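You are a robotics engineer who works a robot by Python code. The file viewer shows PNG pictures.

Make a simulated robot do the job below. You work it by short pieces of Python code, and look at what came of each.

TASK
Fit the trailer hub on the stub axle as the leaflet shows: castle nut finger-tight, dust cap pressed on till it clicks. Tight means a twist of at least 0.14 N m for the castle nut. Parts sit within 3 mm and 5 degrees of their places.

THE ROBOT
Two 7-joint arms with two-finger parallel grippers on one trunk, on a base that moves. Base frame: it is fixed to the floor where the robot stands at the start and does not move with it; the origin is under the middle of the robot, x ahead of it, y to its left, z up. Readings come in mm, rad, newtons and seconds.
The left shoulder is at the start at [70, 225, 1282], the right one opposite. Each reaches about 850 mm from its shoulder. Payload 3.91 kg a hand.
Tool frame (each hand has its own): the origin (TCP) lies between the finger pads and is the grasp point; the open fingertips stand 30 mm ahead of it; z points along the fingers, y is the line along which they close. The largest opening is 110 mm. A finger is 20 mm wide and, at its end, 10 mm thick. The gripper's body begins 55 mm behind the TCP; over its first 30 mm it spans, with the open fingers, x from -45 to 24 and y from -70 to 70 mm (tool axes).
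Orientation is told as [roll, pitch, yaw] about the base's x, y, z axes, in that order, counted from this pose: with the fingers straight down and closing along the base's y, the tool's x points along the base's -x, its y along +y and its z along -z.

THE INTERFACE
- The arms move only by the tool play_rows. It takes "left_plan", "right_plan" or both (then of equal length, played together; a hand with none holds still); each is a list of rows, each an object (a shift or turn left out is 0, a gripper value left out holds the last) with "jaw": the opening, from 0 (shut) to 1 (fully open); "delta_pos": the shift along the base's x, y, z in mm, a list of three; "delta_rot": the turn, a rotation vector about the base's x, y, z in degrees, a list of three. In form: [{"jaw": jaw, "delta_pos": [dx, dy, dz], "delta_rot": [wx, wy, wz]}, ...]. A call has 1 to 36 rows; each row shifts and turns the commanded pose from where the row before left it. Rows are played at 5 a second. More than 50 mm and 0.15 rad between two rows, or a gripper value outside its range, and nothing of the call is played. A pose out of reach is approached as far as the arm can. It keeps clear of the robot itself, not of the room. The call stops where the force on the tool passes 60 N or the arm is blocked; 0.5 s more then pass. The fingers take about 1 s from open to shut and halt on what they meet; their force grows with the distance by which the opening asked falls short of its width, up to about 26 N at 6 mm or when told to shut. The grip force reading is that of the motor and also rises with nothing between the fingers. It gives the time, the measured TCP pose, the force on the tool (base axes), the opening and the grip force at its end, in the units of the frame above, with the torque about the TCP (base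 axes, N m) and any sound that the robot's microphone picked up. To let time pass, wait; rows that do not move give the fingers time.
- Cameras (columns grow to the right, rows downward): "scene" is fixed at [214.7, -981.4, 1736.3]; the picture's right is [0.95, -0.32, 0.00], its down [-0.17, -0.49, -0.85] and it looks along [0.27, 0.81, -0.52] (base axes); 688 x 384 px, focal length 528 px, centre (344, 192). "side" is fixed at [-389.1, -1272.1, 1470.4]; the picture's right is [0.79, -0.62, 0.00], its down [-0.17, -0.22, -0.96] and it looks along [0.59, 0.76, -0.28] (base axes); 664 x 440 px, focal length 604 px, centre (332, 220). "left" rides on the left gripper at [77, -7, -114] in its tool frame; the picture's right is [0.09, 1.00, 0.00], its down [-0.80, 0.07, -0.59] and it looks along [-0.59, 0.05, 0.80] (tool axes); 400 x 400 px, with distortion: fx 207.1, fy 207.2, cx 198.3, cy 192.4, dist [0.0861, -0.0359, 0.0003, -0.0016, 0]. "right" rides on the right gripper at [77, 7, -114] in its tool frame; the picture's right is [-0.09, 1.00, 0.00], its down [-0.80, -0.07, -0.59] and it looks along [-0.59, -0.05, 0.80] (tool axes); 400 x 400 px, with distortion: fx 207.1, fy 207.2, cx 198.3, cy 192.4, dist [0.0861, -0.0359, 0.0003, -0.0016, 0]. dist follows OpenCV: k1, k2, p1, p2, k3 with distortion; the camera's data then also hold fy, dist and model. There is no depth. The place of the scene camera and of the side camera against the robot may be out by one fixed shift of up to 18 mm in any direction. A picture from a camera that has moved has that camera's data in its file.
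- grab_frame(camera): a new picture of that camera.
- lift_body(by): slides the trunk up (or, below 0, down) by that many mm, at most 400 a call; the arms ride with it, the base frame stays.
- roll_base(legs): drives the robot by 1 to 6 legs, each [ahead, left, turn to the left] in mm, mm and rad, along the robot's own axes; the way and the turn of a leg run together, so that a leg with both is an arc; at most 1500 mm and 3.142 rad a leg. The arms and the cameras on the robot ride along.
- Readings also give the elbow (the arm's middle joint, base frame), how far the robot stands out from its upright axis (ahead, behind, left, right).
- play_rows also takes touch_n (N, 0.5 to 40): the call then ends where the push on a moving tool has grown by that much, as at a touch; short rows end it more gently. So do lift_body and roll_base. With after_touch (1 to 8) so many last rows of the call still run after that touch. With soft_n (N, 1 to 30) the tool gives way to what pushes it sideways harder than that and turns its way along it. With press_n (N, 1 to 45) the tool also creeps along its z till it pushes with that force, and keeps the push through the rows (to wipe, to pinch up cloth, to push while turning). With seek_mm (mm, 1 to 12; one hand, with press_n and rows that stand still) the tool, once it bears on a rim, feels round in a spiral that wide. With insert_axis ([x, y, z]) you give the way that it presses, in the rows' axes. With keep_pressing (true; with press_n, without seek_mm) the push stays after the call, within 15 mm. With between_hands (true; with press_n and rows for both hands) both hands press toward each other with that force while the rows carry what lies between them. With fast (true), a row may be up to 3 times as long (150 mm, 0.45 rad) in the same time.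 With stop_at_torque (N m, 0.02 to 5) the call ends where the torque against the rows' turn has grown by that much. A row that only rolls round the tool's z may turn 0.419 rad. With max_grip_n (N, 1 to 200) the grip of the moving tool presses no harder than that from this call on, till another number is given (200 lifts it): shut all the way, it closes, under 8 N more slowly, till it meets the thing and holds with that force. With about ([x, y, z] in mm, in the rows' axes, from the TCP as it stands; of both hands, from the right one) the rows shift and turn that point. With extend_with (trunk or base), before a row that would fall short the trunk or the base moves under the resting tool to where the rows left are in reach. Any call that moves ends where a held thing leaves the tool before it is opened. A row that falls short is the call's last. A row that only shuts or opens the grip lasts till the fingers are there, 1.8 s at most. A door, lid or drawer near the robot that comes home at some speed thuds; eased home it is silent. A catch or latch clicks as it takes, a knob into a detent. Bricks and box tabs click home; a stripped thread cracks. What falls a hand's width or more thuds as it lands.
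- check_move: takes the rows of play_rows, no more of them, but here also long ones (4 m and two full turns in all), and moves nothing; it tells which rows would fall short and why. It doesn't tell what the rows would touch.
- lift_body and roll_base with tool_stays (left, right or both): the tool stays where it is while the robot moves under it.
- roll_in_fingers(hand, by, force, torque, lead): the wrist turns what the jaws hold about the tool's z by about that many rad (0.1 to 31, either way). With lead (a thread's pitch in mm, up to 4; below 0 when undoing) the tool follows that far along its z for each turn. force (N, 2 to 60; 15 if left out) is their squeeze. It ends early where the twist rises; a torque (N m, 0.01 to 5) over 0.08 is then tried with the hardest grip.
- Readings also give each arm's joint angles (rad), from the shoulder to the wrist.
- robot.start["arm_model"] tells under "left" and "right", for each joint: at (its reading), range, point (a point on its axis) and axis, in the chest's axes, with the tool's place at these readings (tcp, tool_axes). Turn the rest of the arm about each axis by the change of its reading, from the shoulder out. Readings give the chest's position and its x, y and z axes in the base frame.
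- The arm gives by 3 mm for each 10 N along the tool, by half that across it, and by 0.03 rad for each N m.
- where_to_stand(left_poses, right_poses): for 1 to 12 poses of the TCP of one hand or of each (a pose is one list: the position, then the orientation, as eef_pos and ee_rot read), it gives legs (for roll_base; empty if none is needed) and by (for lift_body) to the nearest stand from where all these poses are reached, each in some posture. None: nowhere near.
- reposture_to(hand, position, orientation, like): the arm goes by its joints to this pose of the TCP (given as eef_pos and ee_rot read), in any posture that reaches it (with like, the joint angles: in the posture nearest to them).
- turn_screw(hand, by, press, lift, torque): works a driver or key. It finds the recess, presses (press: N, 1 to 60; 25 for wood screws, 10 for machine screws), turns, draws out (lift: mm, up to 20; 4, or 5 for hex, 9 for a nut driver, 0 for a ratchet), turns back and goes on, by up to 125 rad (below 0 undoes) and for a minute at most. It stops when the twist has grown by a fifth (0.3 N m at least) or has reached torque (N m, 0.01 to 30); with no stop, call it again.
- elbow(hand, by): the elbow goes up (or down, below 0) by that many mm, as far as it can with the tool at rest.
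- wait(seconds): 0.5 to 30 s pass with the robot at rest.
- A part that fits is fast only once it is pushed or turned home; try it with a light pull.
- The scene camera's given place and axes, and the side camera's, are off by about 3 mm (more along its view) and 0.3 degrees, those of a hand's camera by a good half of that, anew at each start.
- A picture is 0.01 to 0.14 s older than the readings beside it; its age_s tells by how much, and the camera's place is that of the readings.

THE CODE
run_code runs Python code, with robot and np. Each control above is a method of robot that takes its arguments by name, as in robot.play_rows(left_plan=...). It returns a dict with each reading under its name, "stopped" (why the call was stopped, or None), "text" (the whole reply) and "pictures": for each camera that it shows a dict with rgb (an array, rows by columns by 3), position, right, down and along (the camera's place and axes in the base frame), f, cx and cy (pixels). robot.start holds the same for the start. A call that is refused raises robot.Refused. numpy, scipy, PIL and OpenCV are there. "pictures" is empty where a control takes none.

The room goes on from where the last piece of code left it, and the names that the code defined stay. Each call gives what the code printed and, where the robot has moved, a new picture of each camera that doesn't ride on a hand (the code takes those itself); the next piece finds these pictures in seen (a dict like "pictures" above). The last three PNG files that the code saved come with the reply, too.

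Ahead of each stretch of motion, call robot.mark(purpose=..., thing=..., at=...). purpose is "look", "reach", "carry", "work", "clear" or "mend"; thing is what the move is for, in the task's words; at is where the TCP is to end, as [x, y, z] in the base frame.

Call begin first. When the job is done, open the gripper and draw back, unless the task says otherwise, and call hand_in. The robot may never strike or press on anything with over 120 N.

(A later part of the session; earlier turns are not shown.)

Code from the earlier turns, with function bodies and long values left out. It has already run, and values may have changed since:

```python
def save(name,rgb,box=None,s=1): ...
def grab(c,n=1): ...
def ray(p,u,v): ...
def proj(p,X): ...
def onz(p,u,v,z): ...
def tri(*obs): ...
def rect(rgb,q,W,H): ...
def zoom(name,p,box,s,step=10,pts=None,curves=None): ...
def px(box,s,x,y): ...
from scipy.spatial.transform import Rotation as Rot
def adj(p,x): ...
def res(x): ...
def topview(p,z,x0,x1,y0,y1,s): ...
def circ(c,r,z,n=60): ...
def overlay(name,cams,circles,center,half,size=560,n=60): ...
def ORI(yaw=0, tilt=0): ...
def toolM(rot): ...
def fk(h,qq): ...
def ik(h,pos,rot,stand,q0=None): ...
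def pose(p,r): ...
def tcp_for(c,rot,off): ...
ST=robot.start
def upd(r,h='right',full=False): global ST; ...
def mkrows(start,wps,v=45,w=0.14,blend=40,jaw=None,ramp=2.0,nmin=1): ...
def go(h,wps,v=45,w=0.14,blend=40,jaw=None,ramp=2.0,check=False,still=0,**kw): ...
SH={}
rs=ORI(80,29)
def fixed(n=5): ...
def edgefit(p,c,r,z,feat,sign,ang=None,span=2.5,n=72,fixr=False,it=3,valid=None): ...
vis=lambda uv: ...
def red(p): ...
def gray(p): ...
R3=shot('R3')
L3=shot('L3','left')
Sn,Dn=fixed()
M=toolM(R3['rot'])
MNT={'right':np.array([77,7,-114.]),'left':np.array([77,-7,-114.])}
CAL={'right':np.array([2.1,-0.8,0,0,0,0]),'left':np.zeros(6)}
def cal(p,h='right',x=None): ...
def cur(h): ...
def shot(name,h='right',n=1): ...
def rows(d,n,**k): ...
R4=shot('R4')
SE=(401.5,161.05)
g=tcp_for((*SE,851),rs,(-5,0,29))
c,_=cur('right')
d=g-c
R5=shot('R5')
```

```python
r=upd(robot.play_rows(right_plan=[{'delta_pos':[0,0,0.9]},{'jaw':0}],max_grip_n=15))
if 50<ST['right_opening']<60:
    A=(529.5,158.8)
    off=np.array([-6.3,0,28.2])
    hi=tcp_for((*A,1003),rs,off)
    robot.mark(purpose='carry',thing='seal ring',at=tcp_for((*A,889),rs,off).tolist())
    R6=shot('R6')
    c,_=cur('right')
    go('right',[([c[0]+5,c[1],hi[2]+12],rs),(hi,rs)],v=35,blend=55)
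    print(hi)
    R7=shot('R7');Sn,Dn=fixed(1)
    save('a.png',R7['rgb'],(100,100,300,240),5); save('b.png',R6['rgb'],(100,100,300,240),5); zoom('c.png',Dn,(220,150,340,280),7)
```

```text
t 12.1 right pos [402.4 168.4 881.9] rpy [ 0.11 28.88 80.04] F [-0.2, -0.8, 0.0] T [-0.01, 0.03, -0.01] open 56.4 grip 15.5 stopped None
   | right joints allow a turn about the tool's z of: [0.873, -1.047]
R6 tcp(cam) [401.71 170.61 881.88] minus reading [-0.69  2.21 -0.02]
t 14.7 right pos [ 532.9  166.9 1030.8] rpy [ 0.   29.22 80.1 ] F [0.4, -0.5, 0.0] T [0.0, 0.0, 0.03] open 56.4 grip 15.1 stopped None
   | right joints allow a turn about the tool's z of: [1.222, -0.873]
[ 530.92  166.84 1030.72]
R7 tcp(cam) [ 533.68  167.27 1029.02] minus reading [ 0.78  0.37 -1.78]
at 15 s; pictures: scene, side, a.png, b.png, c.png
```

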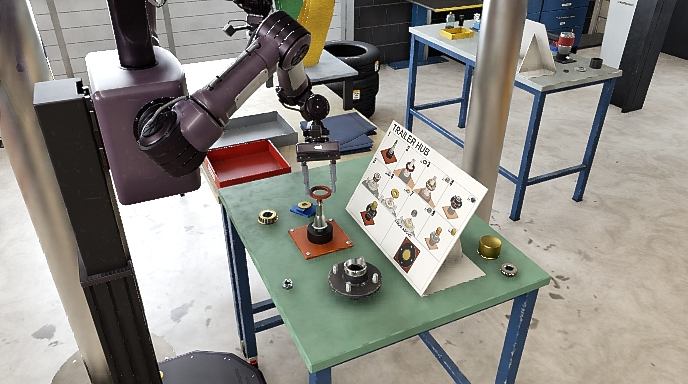

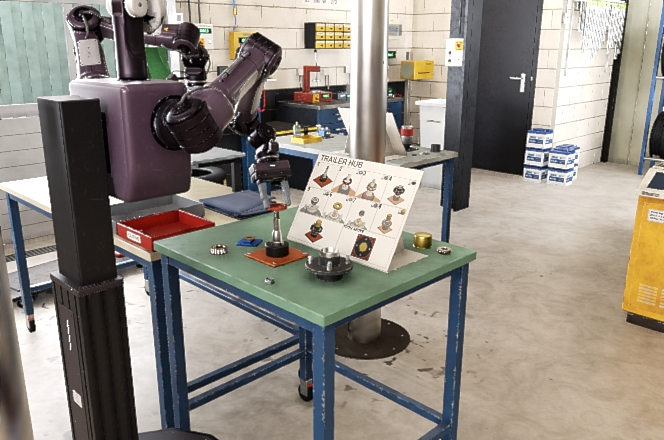

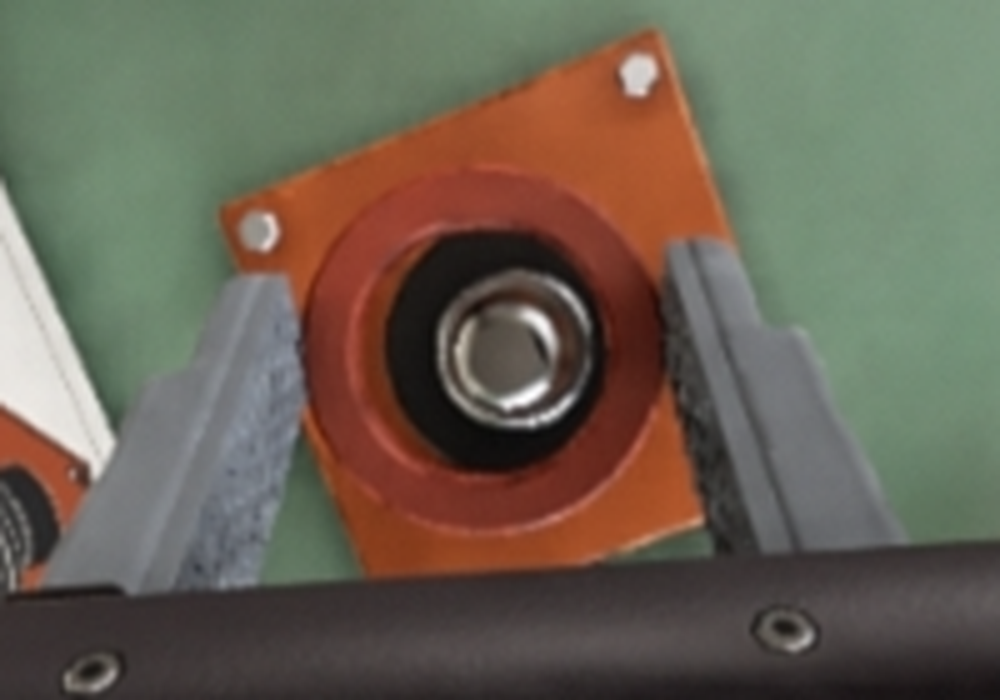

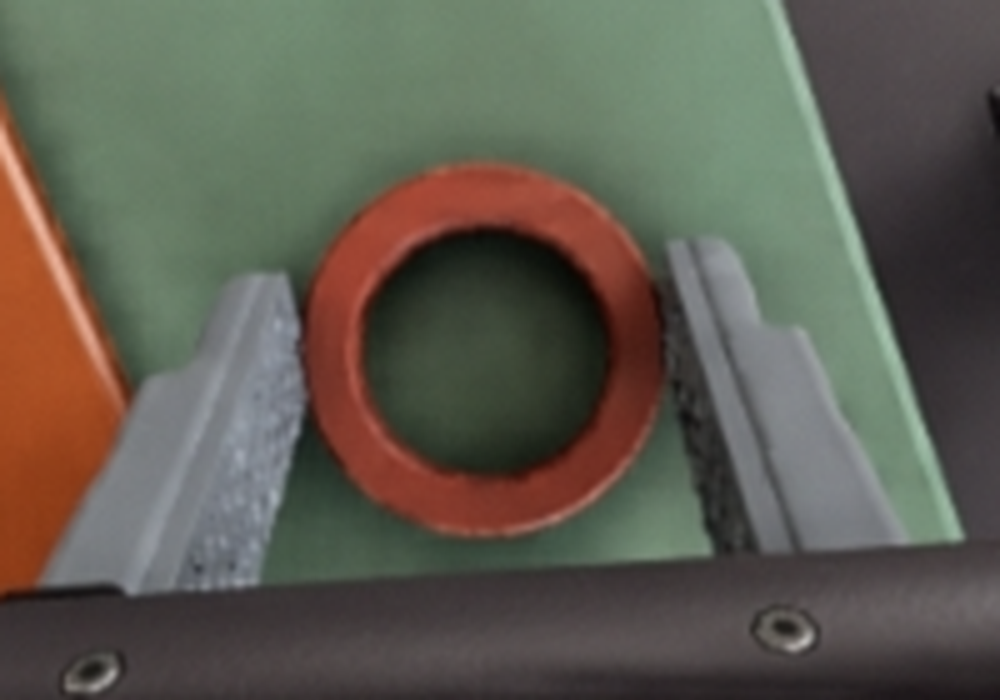

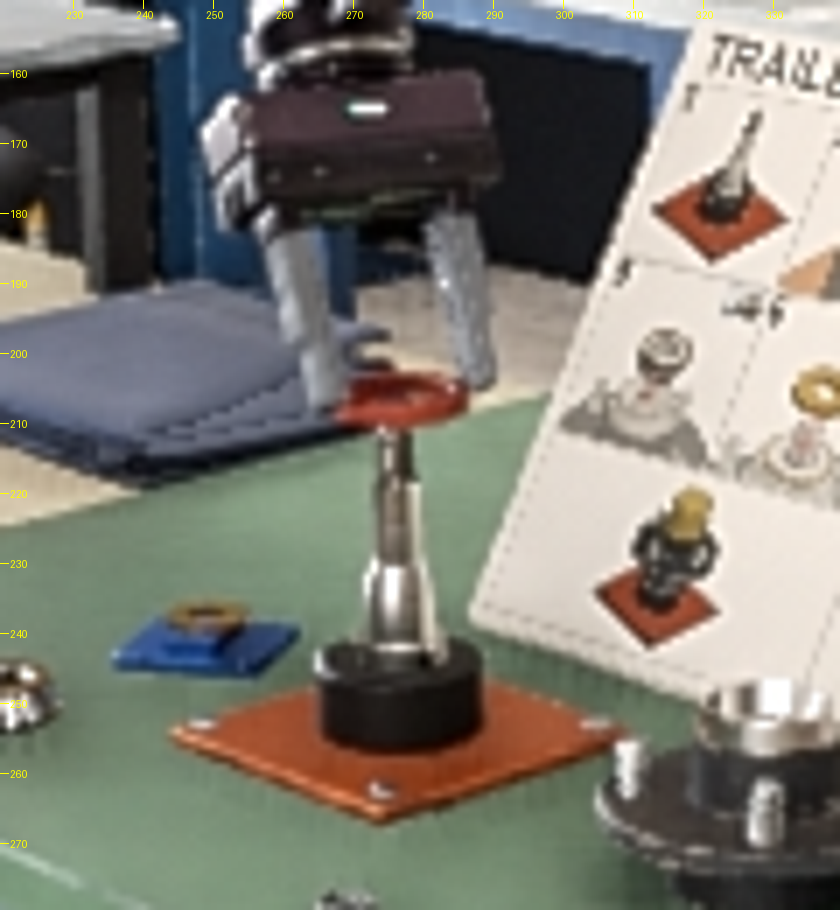

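```python
def cur(h):
    rot=Rot.from_euler('xyz',ST[h+'_ee_rot']); p=robot.grab_frame(camera=h)['pictures'][h]
    return 0.5*(p['position']-toolM(rot)@MNT[h]+np.array(ST[h+'_eef_pos'])),rot
p=cal(R7); zr=858+R7['tcp'][2]-881.8
ring=edgefit(p,(532,159),28.3,zr,red(R6),-1,ang=np.r_[20:140:4,200:320:4]); print('ring',ring)
print('ring in',edgefit(p,ring[0],19.4,zr-4,red(R6),1))
print('land',edgefit(p,onz(p,203,169.5,893),20,893,gray(p),-1,span=3))
print('collar',edgefit(p,onz(p,203,169.5,893),35,885,red(p),1,span=3,ang=np.r_[-60:60:3]))
print('tip',edgefit(p,onz(p,200.5,170.3,986),6.3,986,gray(p),1,span=1.5))
print([onz(p,*px((100,100),5,*u),860.5) for u in [(638,74),(258,230)]])
overlay('a.png',[p],[(ring[0],28.3,zr),(A,20,893),(A,35,885),(A,6.3,986)],[*A,1000],35,n=60,size=900)
```

```text
ring (array([531.74, 158.37]), 28.44, 0.09, 60)
ring in (array([531.56, 158.38]), 19.58, 0.1, 72)
land (array([529.73, 160.15]), 20.46, 0.23, 72)
collar (array([529.09, 160.43]), 36.0, 0.13, 40)
tip (array([528.98, 159.7 ]), 6.99, 0.18, 72)
[array([478.82,  95.05, 860.5 ]), array([594.43, 109.13, 860.5 ])]
at 15 s; pictures: a.png
```

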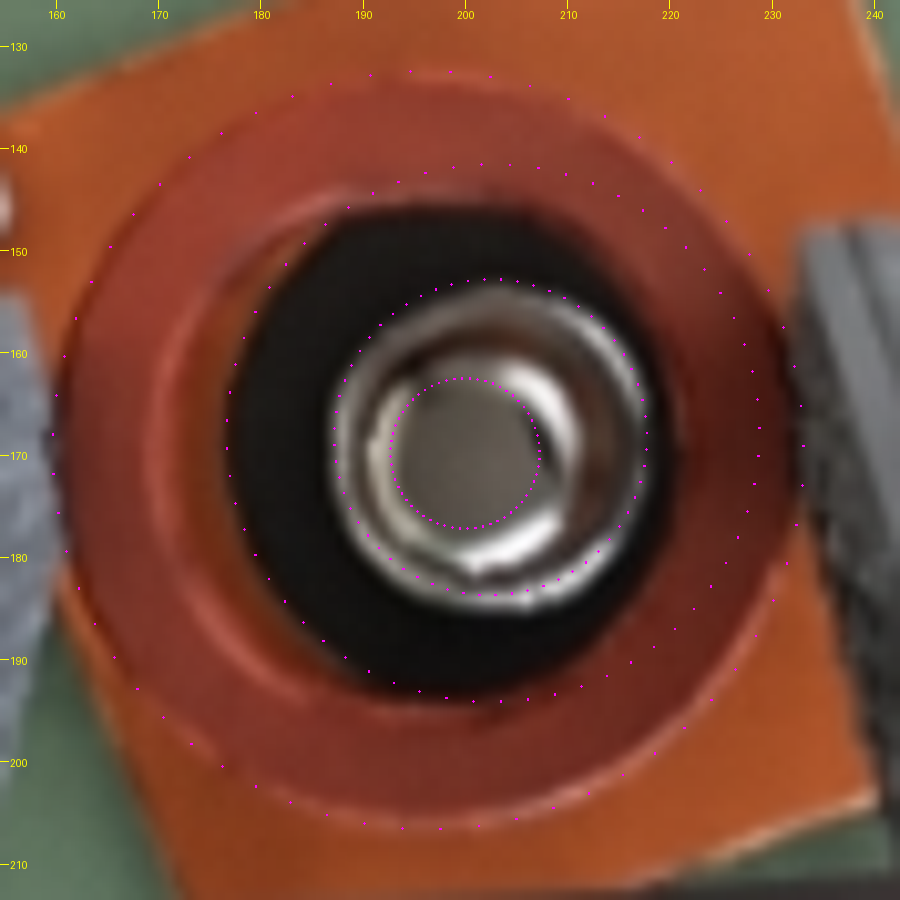

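```python
c,rr=cur('right')
go('right',[(c+[-2.3,1.7,-30],rs),(c+[-2.3,1.7,-96],rs)],v=22)
R8=shot('R8'); p=cal(R8); zr=858+R8['tcp'][2]-881.8; print(zr)
ring=edgefit(p,A,28.3,zr,red(R8),-1,ang=np.r_[20:140:4,200:320:4]); print('ring',ring)
print('ring in',edgefit(p,ring[0],19.4,zr-4,red(R6),1))
print('collar',edgefit(p,ring[0],35.5,885,red(p),1,span=3,ang=np.r_[200:320:3]))
overlay('a.png',[p],[(ring[0],28.3,zr),(ring[0],35.5,885),(ring[0],15,912),(ring[0],6.3,986)],[*A,900],55,n=40,size=900)
```

```text
t 16.3 right pos [531.2 167.7 935.9] rpy [-0.57 28.93 79.87] F [0.5, -0.3, -0.1] T [-0.03, 0.01, 0.0] open 56.4 grip 14.9 stopped None
   | right joints allow a turn about the tool's z of: [1.222, -0.873]
R8 tcp(cam) [531.07 166.75 935.54] minus reading [-0.13 -0.95 -0.36]
911.7431866555798
ring (array([529.03, 157.88]), 28.51, 0.1, 60)
ring in (array([529.02, 157.85]), 19.58, 0.1, 72)
collar (array([530.22, 158.41]), 35.98, 0.11, 40)
at 16 s; pictures: scene, side, a.png
```

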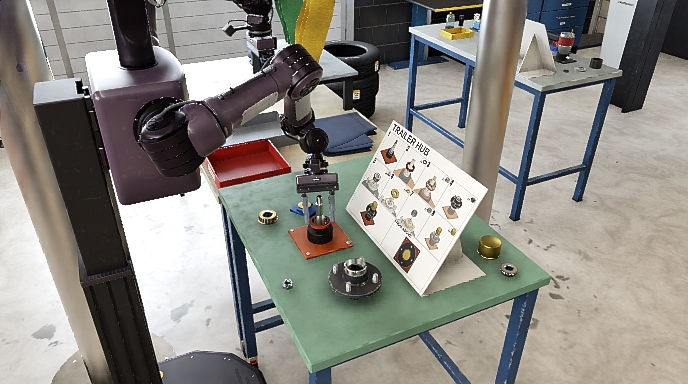

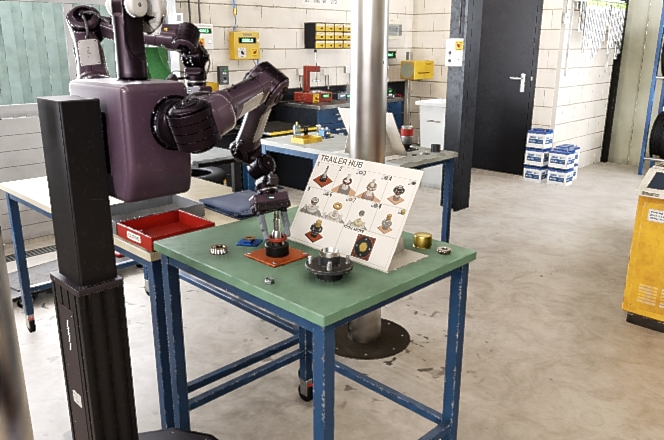

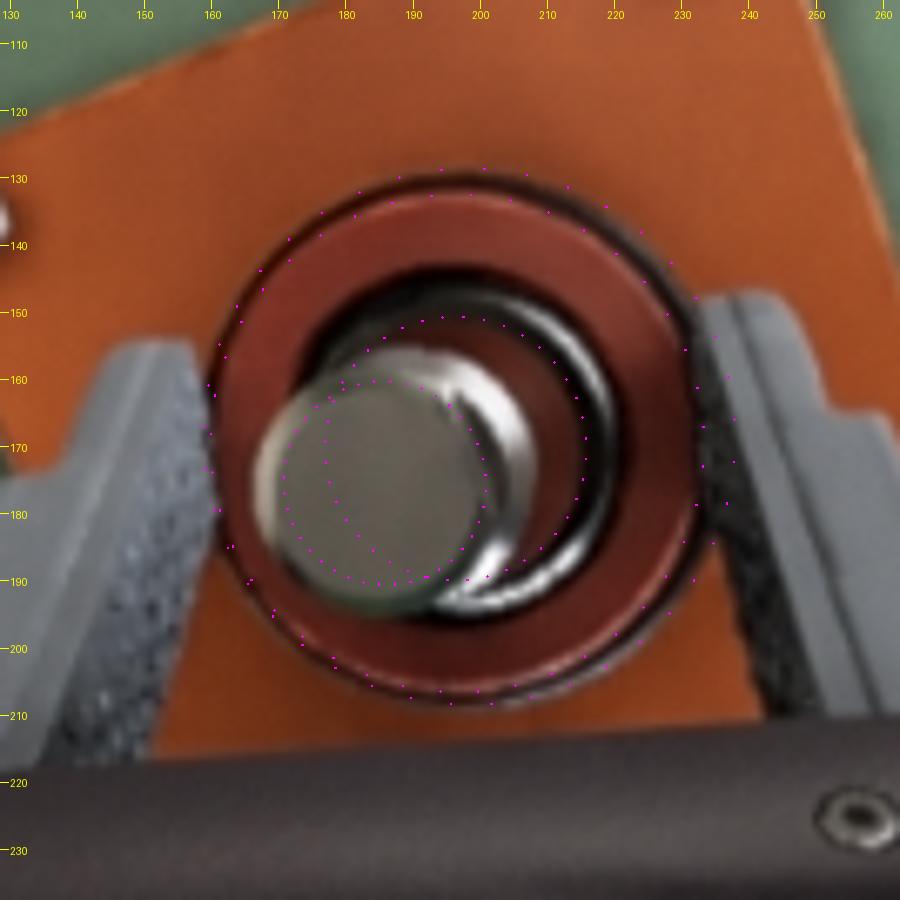

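```python
print('tip',edgefit(p,(529.6,158.7),7,986,gray(p),0,span=.8))
r=upd(robot.play_rows(right_plan=rows([0.5,0.3,-3],2)+rows([0,0,-2],4)+rows([0,0,-1.2],8),touch_n=3))
R9=shot('R9'); p=cal(R9); zr=858+R9['tcp'][2]-881.8; print(zr)
ring=edgefit(p,A,28.3,zr,red(R9),-1,ang=np.r_[20:140:4,200:320:4]); print('ring',ring)
print('collar',edgefit(p,ring[0],35.5,885,red(p),1,span=3,ang=np.r_[200:320:3]))
Sn,Dn=fixed(1)
overlay('a.png',[p,Sn,Dn],[(ring[0],28.3,zr),(ring[0],35.5,885)],[*A,900],55,n=20)
```

```text
tip (array([529.11, 158.67]), 6.99, 0.13, 62)
t 18.1 right pos [530.2 169.2 924.3] rpy [-0.46 28.88 79.87] F [-2.5, -1.8, -0.9] T [0.0, 0.02, 0.02] open 56.2 grip 14.6 stopped stopped in row 6 (right hand): the force on the tool changed by as much as was asked; the commanded pose now lies on the row's line, as far along as the tool got
   | right joints allow a turn about the tool's z of: [1.222, -1.222]
   | stopped in row 6 (right hand): the force on the tool changed by as much as was asked; the commanded pose now lies on the row's line, as far along as the tool got
R9 tcp(cam) [530.67 170.32 923.94] minus reading [ 0.47  1.12 -0.36]
900.1414706052849
ring (array([528.77, 161.27]), 28.67, 0.1, 60)
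collar (array([528.69, 161.17]), 35.76, 0.11, 40)
at 18 s; pictures: scene, side, a.png
```

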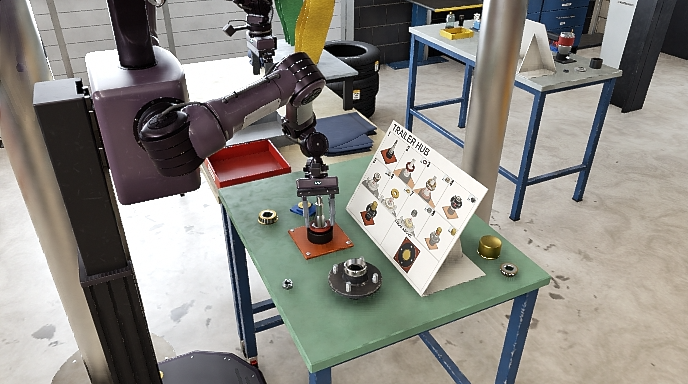

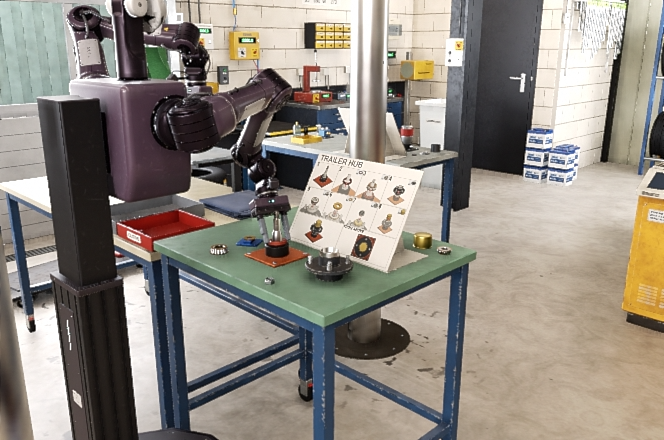

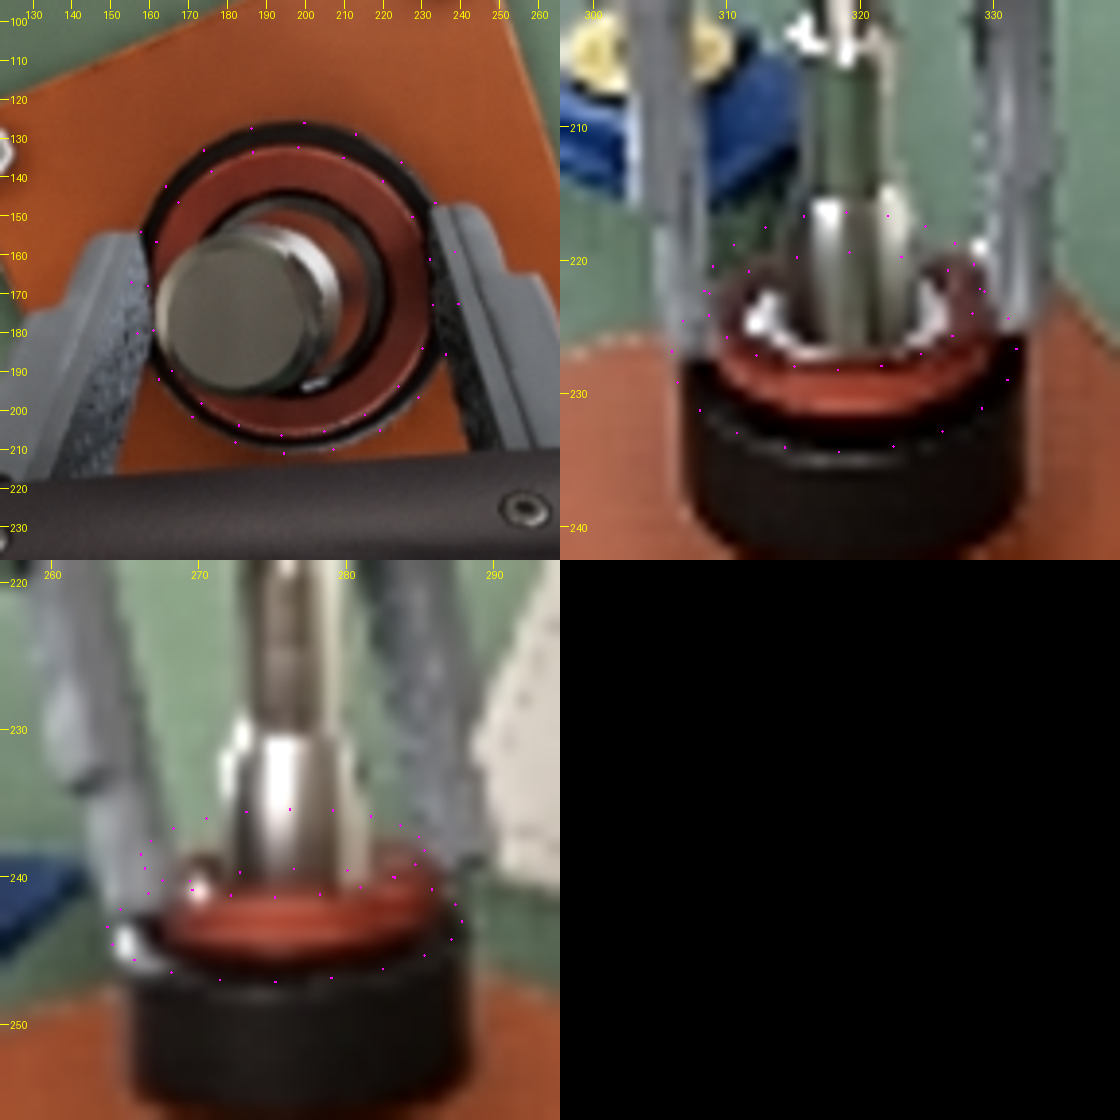

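```python
r=upd(robot.play_rows(right_plan=rows([-0.15,-0.12,-1.2],2)+rows([0,0,-1.2],9),touch_n=8))
R10=shot('R10'); p=cal(R10); zr=858+R10['tcp'][2]-881.8; print(zr)
ring=edgefit(p,A,28.3,zr,red(p),-1,ang=np.r_[20:140:4,200:320:4]); print('ring',ring)
print('collar',edgefit(p,ring[0],35.5,885,red(p),1,span=3,ang=np.r_[200:320:3]))
Sn,Dn=fixed(1)
overlay('a.png',[p,Sn,Dn],[(ring[0],28.3,zr),(ring[0],35.5,885)],[*A,900],55,n=20)
```

```text
t 19.7 right pos [530.6 168.7 921.6] rpy [ 0.11 29.11 80.21] F [-1.6, -0.8, -0.6] T [0.01, 0.06, -0.02] open 56.1 grip 14.5 stopped stopped in row 6 (right hand): the force on the tool changed by as much as was asked; the commanded pose now lies on the row's line, as far along as the tool got
   | right joints allow a turn about the tool's z of: [1.222, -4.887]
   | stopped in row 6 (right hand): the force on the tool changed by as much as was asked; the commanded pose now lies on the row's line, as far along as the tool got
R10 tcp(cam) [531.08 168.69 921.03] minus reading [ 0.48 -0.01 -0.57]
897.2288176582649
ring (array([529.43, 159.99]), 28.83, 0.1, 60)
collar (array([529.08, 159.95]), 35.61, 0.1, 40)
at 20 s; pictures: scene, side, a.png
```

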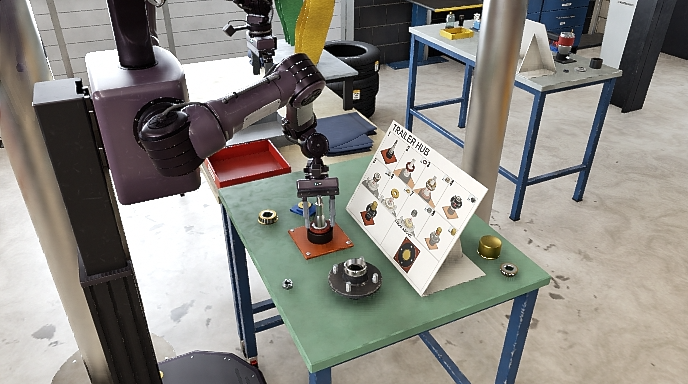

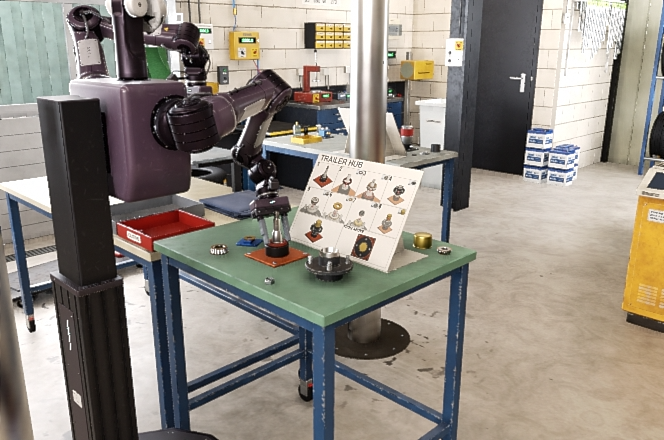

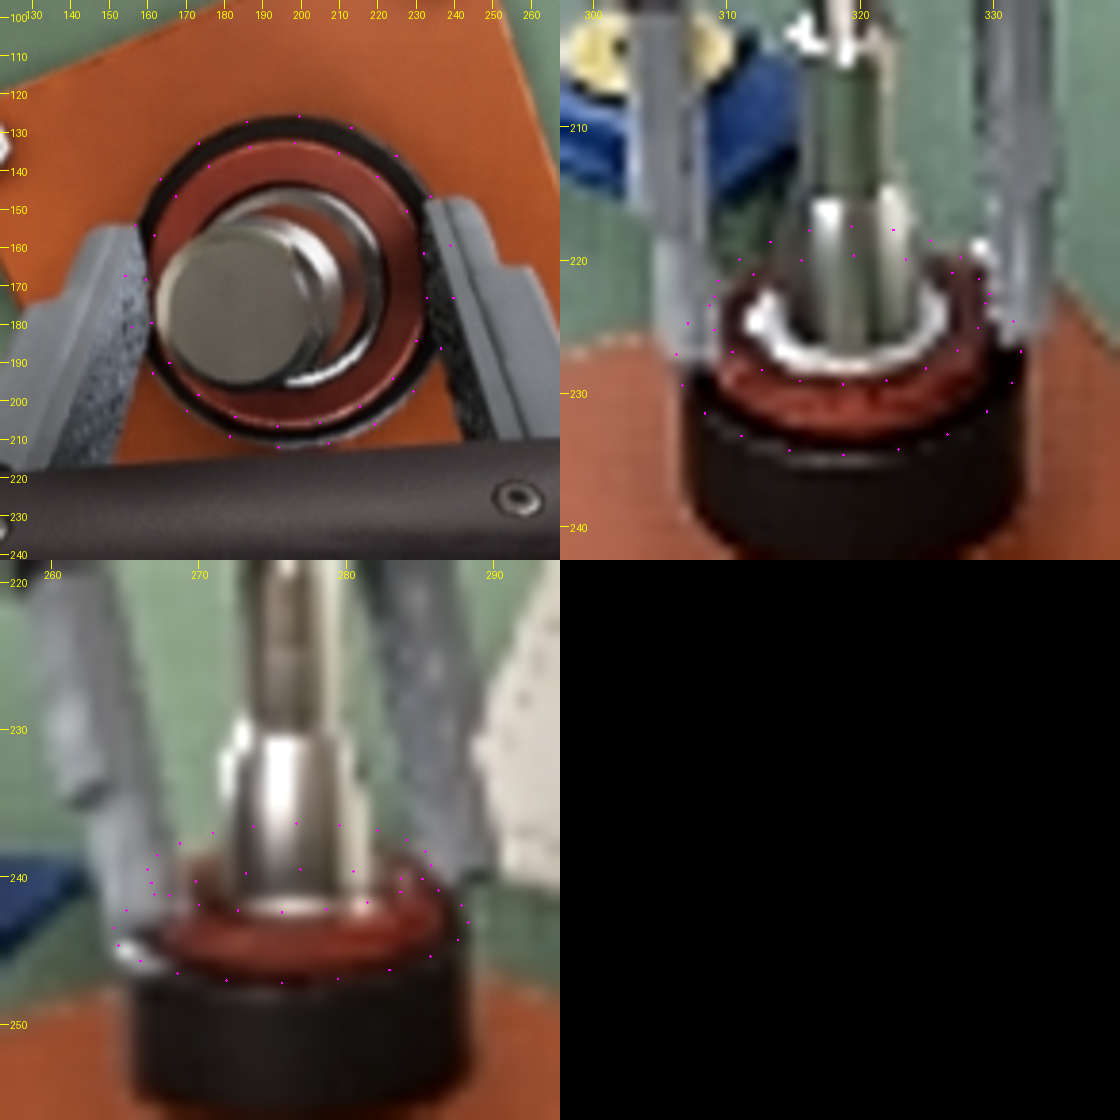

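```python
robot.mark(purpose='work',thing='seal ring',at=[530.7,168.7,920])
r=upd(robot.play_rows(right_plan=rows([0,0,-1.5],3)+rows([0,0,0],2)))
R11=shot('R11'); p=cal(R11); zr=858+R11['tcp'][2]-881.8; print(zr)
ring=edgefit(p,A,28.3,zr,red(p),-1,ang=np.r_[20:140:4,200:320:4]); print('ring',ring)
print('collar',edgefit(p,ring[0],35.5,885,red(p),1,span=3,ang=np.r_[200:320:3]))
Sn,Dn=fixed(1)
overlay('a.png',[p,Sn,Dn],[(ring[0],28.3,zr),(ring[0],35.5,885)],[*A,900],55,n=20)
```

```text
t 20.7 right pos [530.5 168.7 921.3] rpy [-0.11 29.39 80.04] F [-1.8, -2.3, 11.4] T [-0.14, 0.09, 0.07] open 56.2 grip 14.9 stopped None
   | left_mean force: [0.28, 0.29, 0.32]
   | right_mean force: [-1.41, -2.04, 11.66]
   | right joints allow a turn about the tool's z of: [1.222, -4.887]
R11 tcp(cam) [530.65 168.23 921.7 ] minus reading [ 0.15 -0.47  0.4 ]
897.895844185877
ring (array([528.92, 159.46]), 28.88, 0.1, 60)
collar (array([528.57, 159.67]), 35.93, 0.12, 40)
at 21 s; pictures: scene, side, a.png
```

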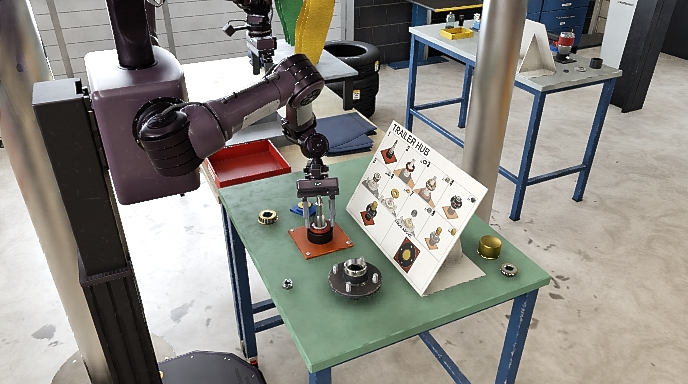

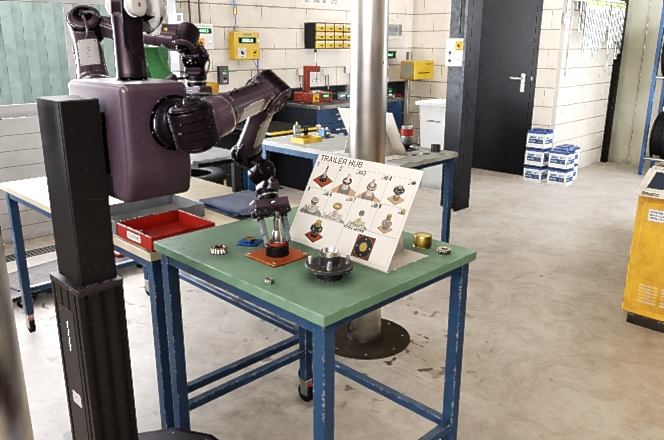

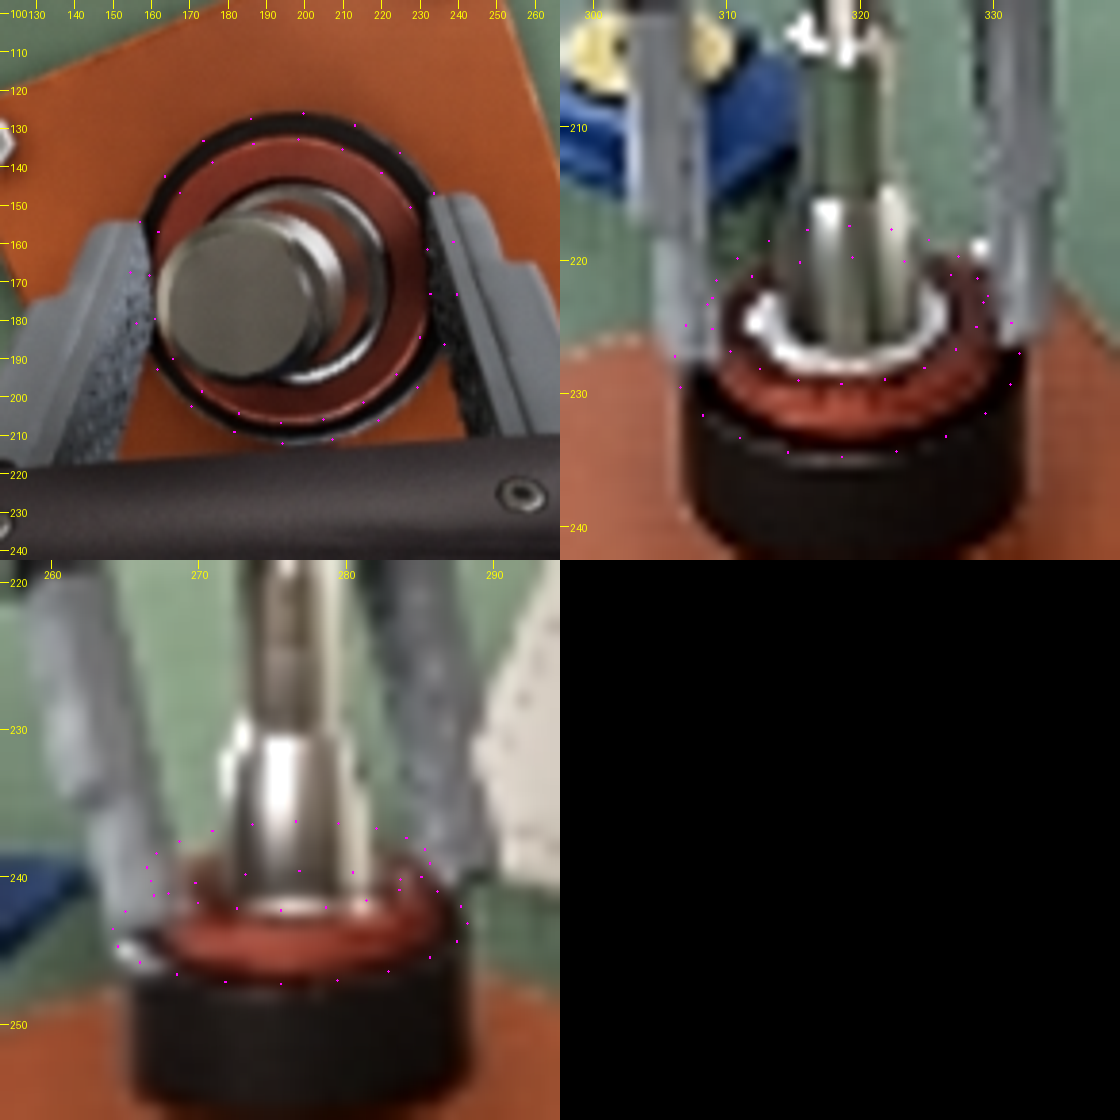

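```python
IB=(411.5,299.5); rb=ORI(25,29)
gb=tcp_for((*IB,856.5),rb,(-2,0,30)); print(gb)
c,_=cur('right')
wp=[(c+[0,0,135],rs),(gb+[0,0,130],rb),(gb+[0,0,25],rb)]
go('right',wp+[(gb,rb)],check=True)
```

```text
[423.1  304.91 883.71]
15 rows; every row is in reach
at 21 s; pictures: scene, side
```

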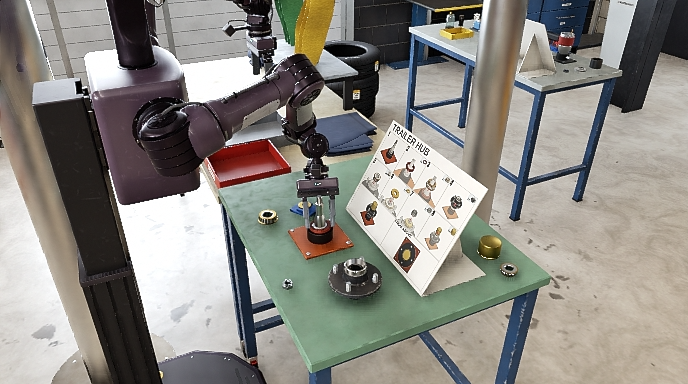

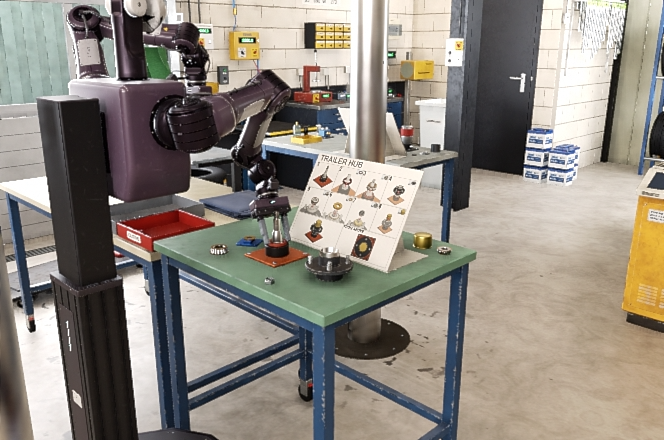

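```python
robot.mark(purpose='clear',thing='seal ring',at=(c+[0,0,3]).tolist())
upd(robot.play_rows(right_plan=[{'delta_pos':[0,0,3.8]},{'jaw':74/110}]))
robot.mark(purpose='reach',thing='inner bearing',at=gb.tolist())
go('right',wp,blend=[30,50],v=40)
R12=shot('R12'); p=cal(R12); L12=shot('L12','left')
Sn,Dn=fixed(1)
save('a.png',R12['rgb'],None,2.5)
overlay('b.png',[p],[(IB,27,850),(IB,24,868),(IB,15,868)],[*IB,860],50,n=40,size=800)
overlay('c.png',[Sn,Dn,L12],[],[*A,900],55,n=20)
```

```text
t 22.0 right pos [531.2 168.3 920.5] rpy [-0.11 29.11 80.04] F [-0.5, -0.2, -0.4] T [-0.02, 0.02, -0.02] open 74.3 grip 0.1 stopped None
   | right joints allow a turn about the tool's z of: [1.222, -4.887]
t 25.6 right pos [423.1 306.6 909.2] rpy [-0.34 28.99 24.87] F [0.3, 0.3, -0.9] T [0.0, -0.02, 0.02] open 74.3 grip 0.0 stopped None
   | right joints allow a turn about the tool's z of: [0.349, -0.873]
R12 tcp(cam) [422.23 306.72 907.7 ] minus reading [-0.87  0.12 -1.5 ]
L12 tcp(cam) [ 461.47  493.59 1229.86] minus reading [ 1.17 -2.71  0.16]
at 26 s; pictures: scene, side, a.png, b.png, c.png
```

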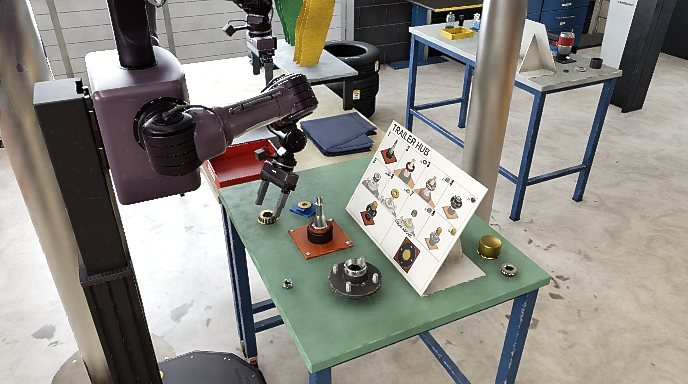

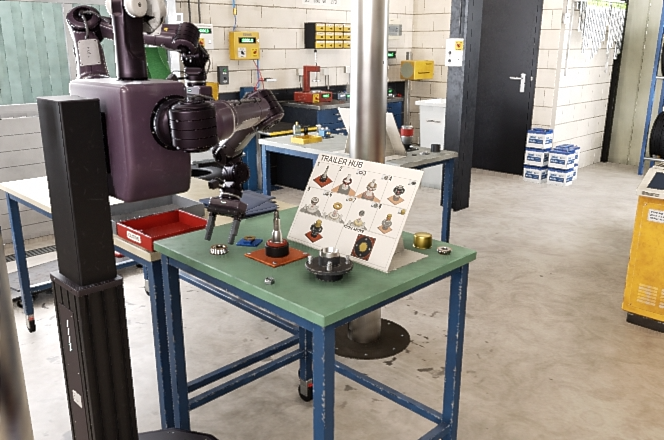

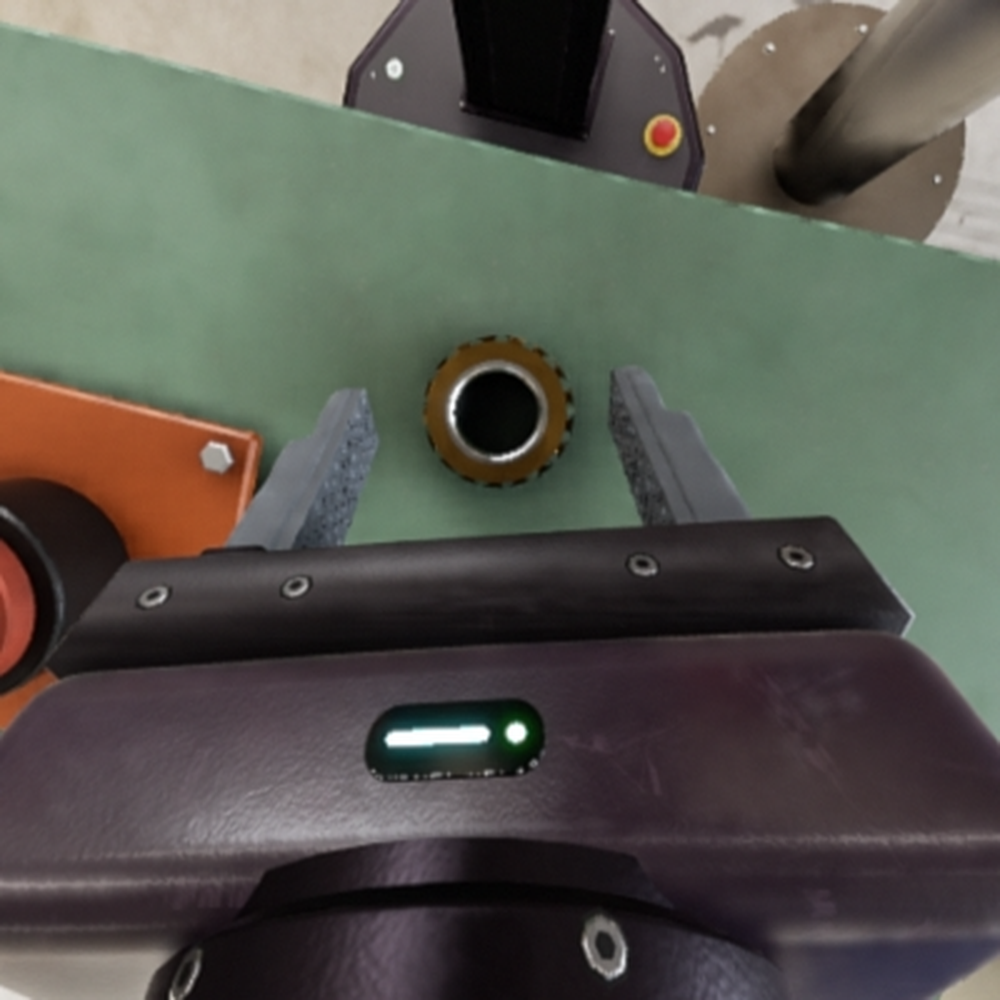

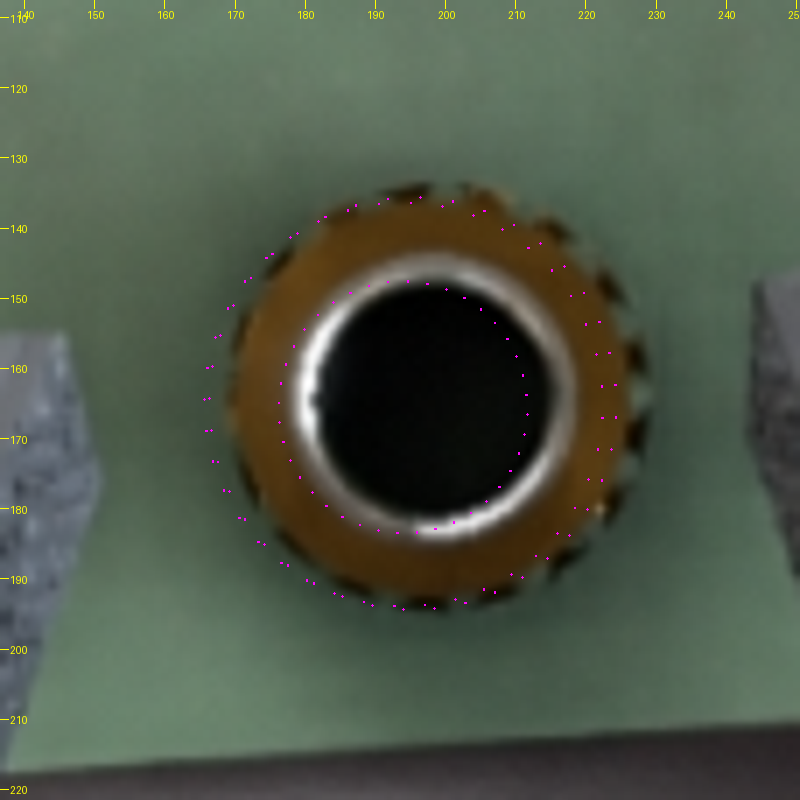

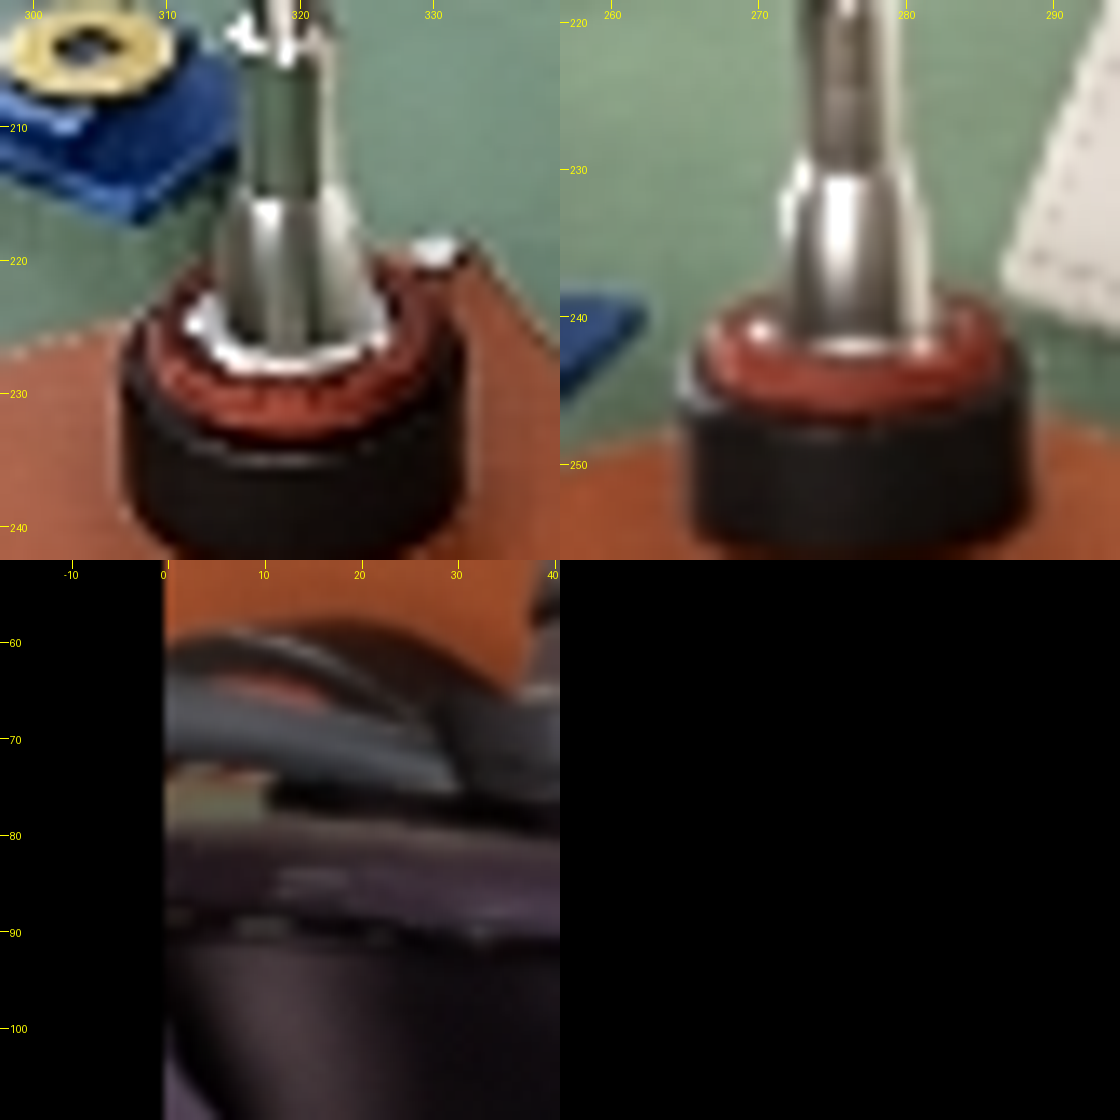

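```python
def sat(p): a=p['rgb'].astype(float); return a[...,0]-a[...,2]
c0=onz(p,198,164,869)
f1=edgefit(p,c0,17,869,sat(p),1); f2=edgefit(p,c0,14,869,gray(p),1); print(f1,f2)
IB=tuple(f1[0]); gb=tcp_for((*IB,856.5),rb,(-2,0,30))
c,_=cur('right'); d=gb-R12['tcp']; d[2]=gb[2]-c[2]; print(d)
go('right',[(c+[d[0],d[1],-10],rb),(c+d,rb)],v=14,ramp=1)
R13=shot('R13'); p=cal(R13); f=edgefit(p,IB,17,869,sat(p),1); print(f, toolM(R13['rot']).T@(np.r_[f[0],856.5]-R13['tcp']))
upd(robot.play_rows(right_plan=[{'jaw':0}],max_grip_n=22))
R14=shot('R14')
save('a.png',R13['rgb'],(100,100,300,240),5); save('b.png',R14['rgb'],(100,100,300,240),5)
```

```text
(array([409.48, 302.56]), 17.38, 0.11, 72) (array([409.56, 302.64]), 14.27, 0.1, 72)
[ -1.15   1.24 -24.74]
t 26.7 right pos [423.8 306.3 884.3] rpy [ 0.17 28.71 25.15] F [0.1, -0.9, -0.9] T [0.0, -0.01, 0.02] open 74.3 grip 0.1 stopped None
   | right joints allow a turn about the tool's z of: [0.349, -0.873]
R13 tcp(cam) [421.99 306.9  884.51] minus reading [-1.81  0.6   0.21]
(array([409.84, 302.98]), 17.47, 0.11, 72) [-2.34  1.52 30.66]
t 28.1 right pos [423.2 305.7 884.8] rpy [ 0.17 28.88 25.15] F [-0.1, -1.4, 3.3] T [-0.11, 0.03, -0.02] open 53.2 grip 19.7 stopped None
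   | left_mean force: [0.05, -0.06, 0.04]
   | right_mean force: [0.01, -0.07, 1.02]
   | right joints allow a turn about the tool's z of: [0.349, -0.873]
R14 tcp(cam) [422.12 307.13 884.87] minus reading [-1.08  1.43  0.07]
at 28 s; pictures: scene, side, a.png, b.png
```

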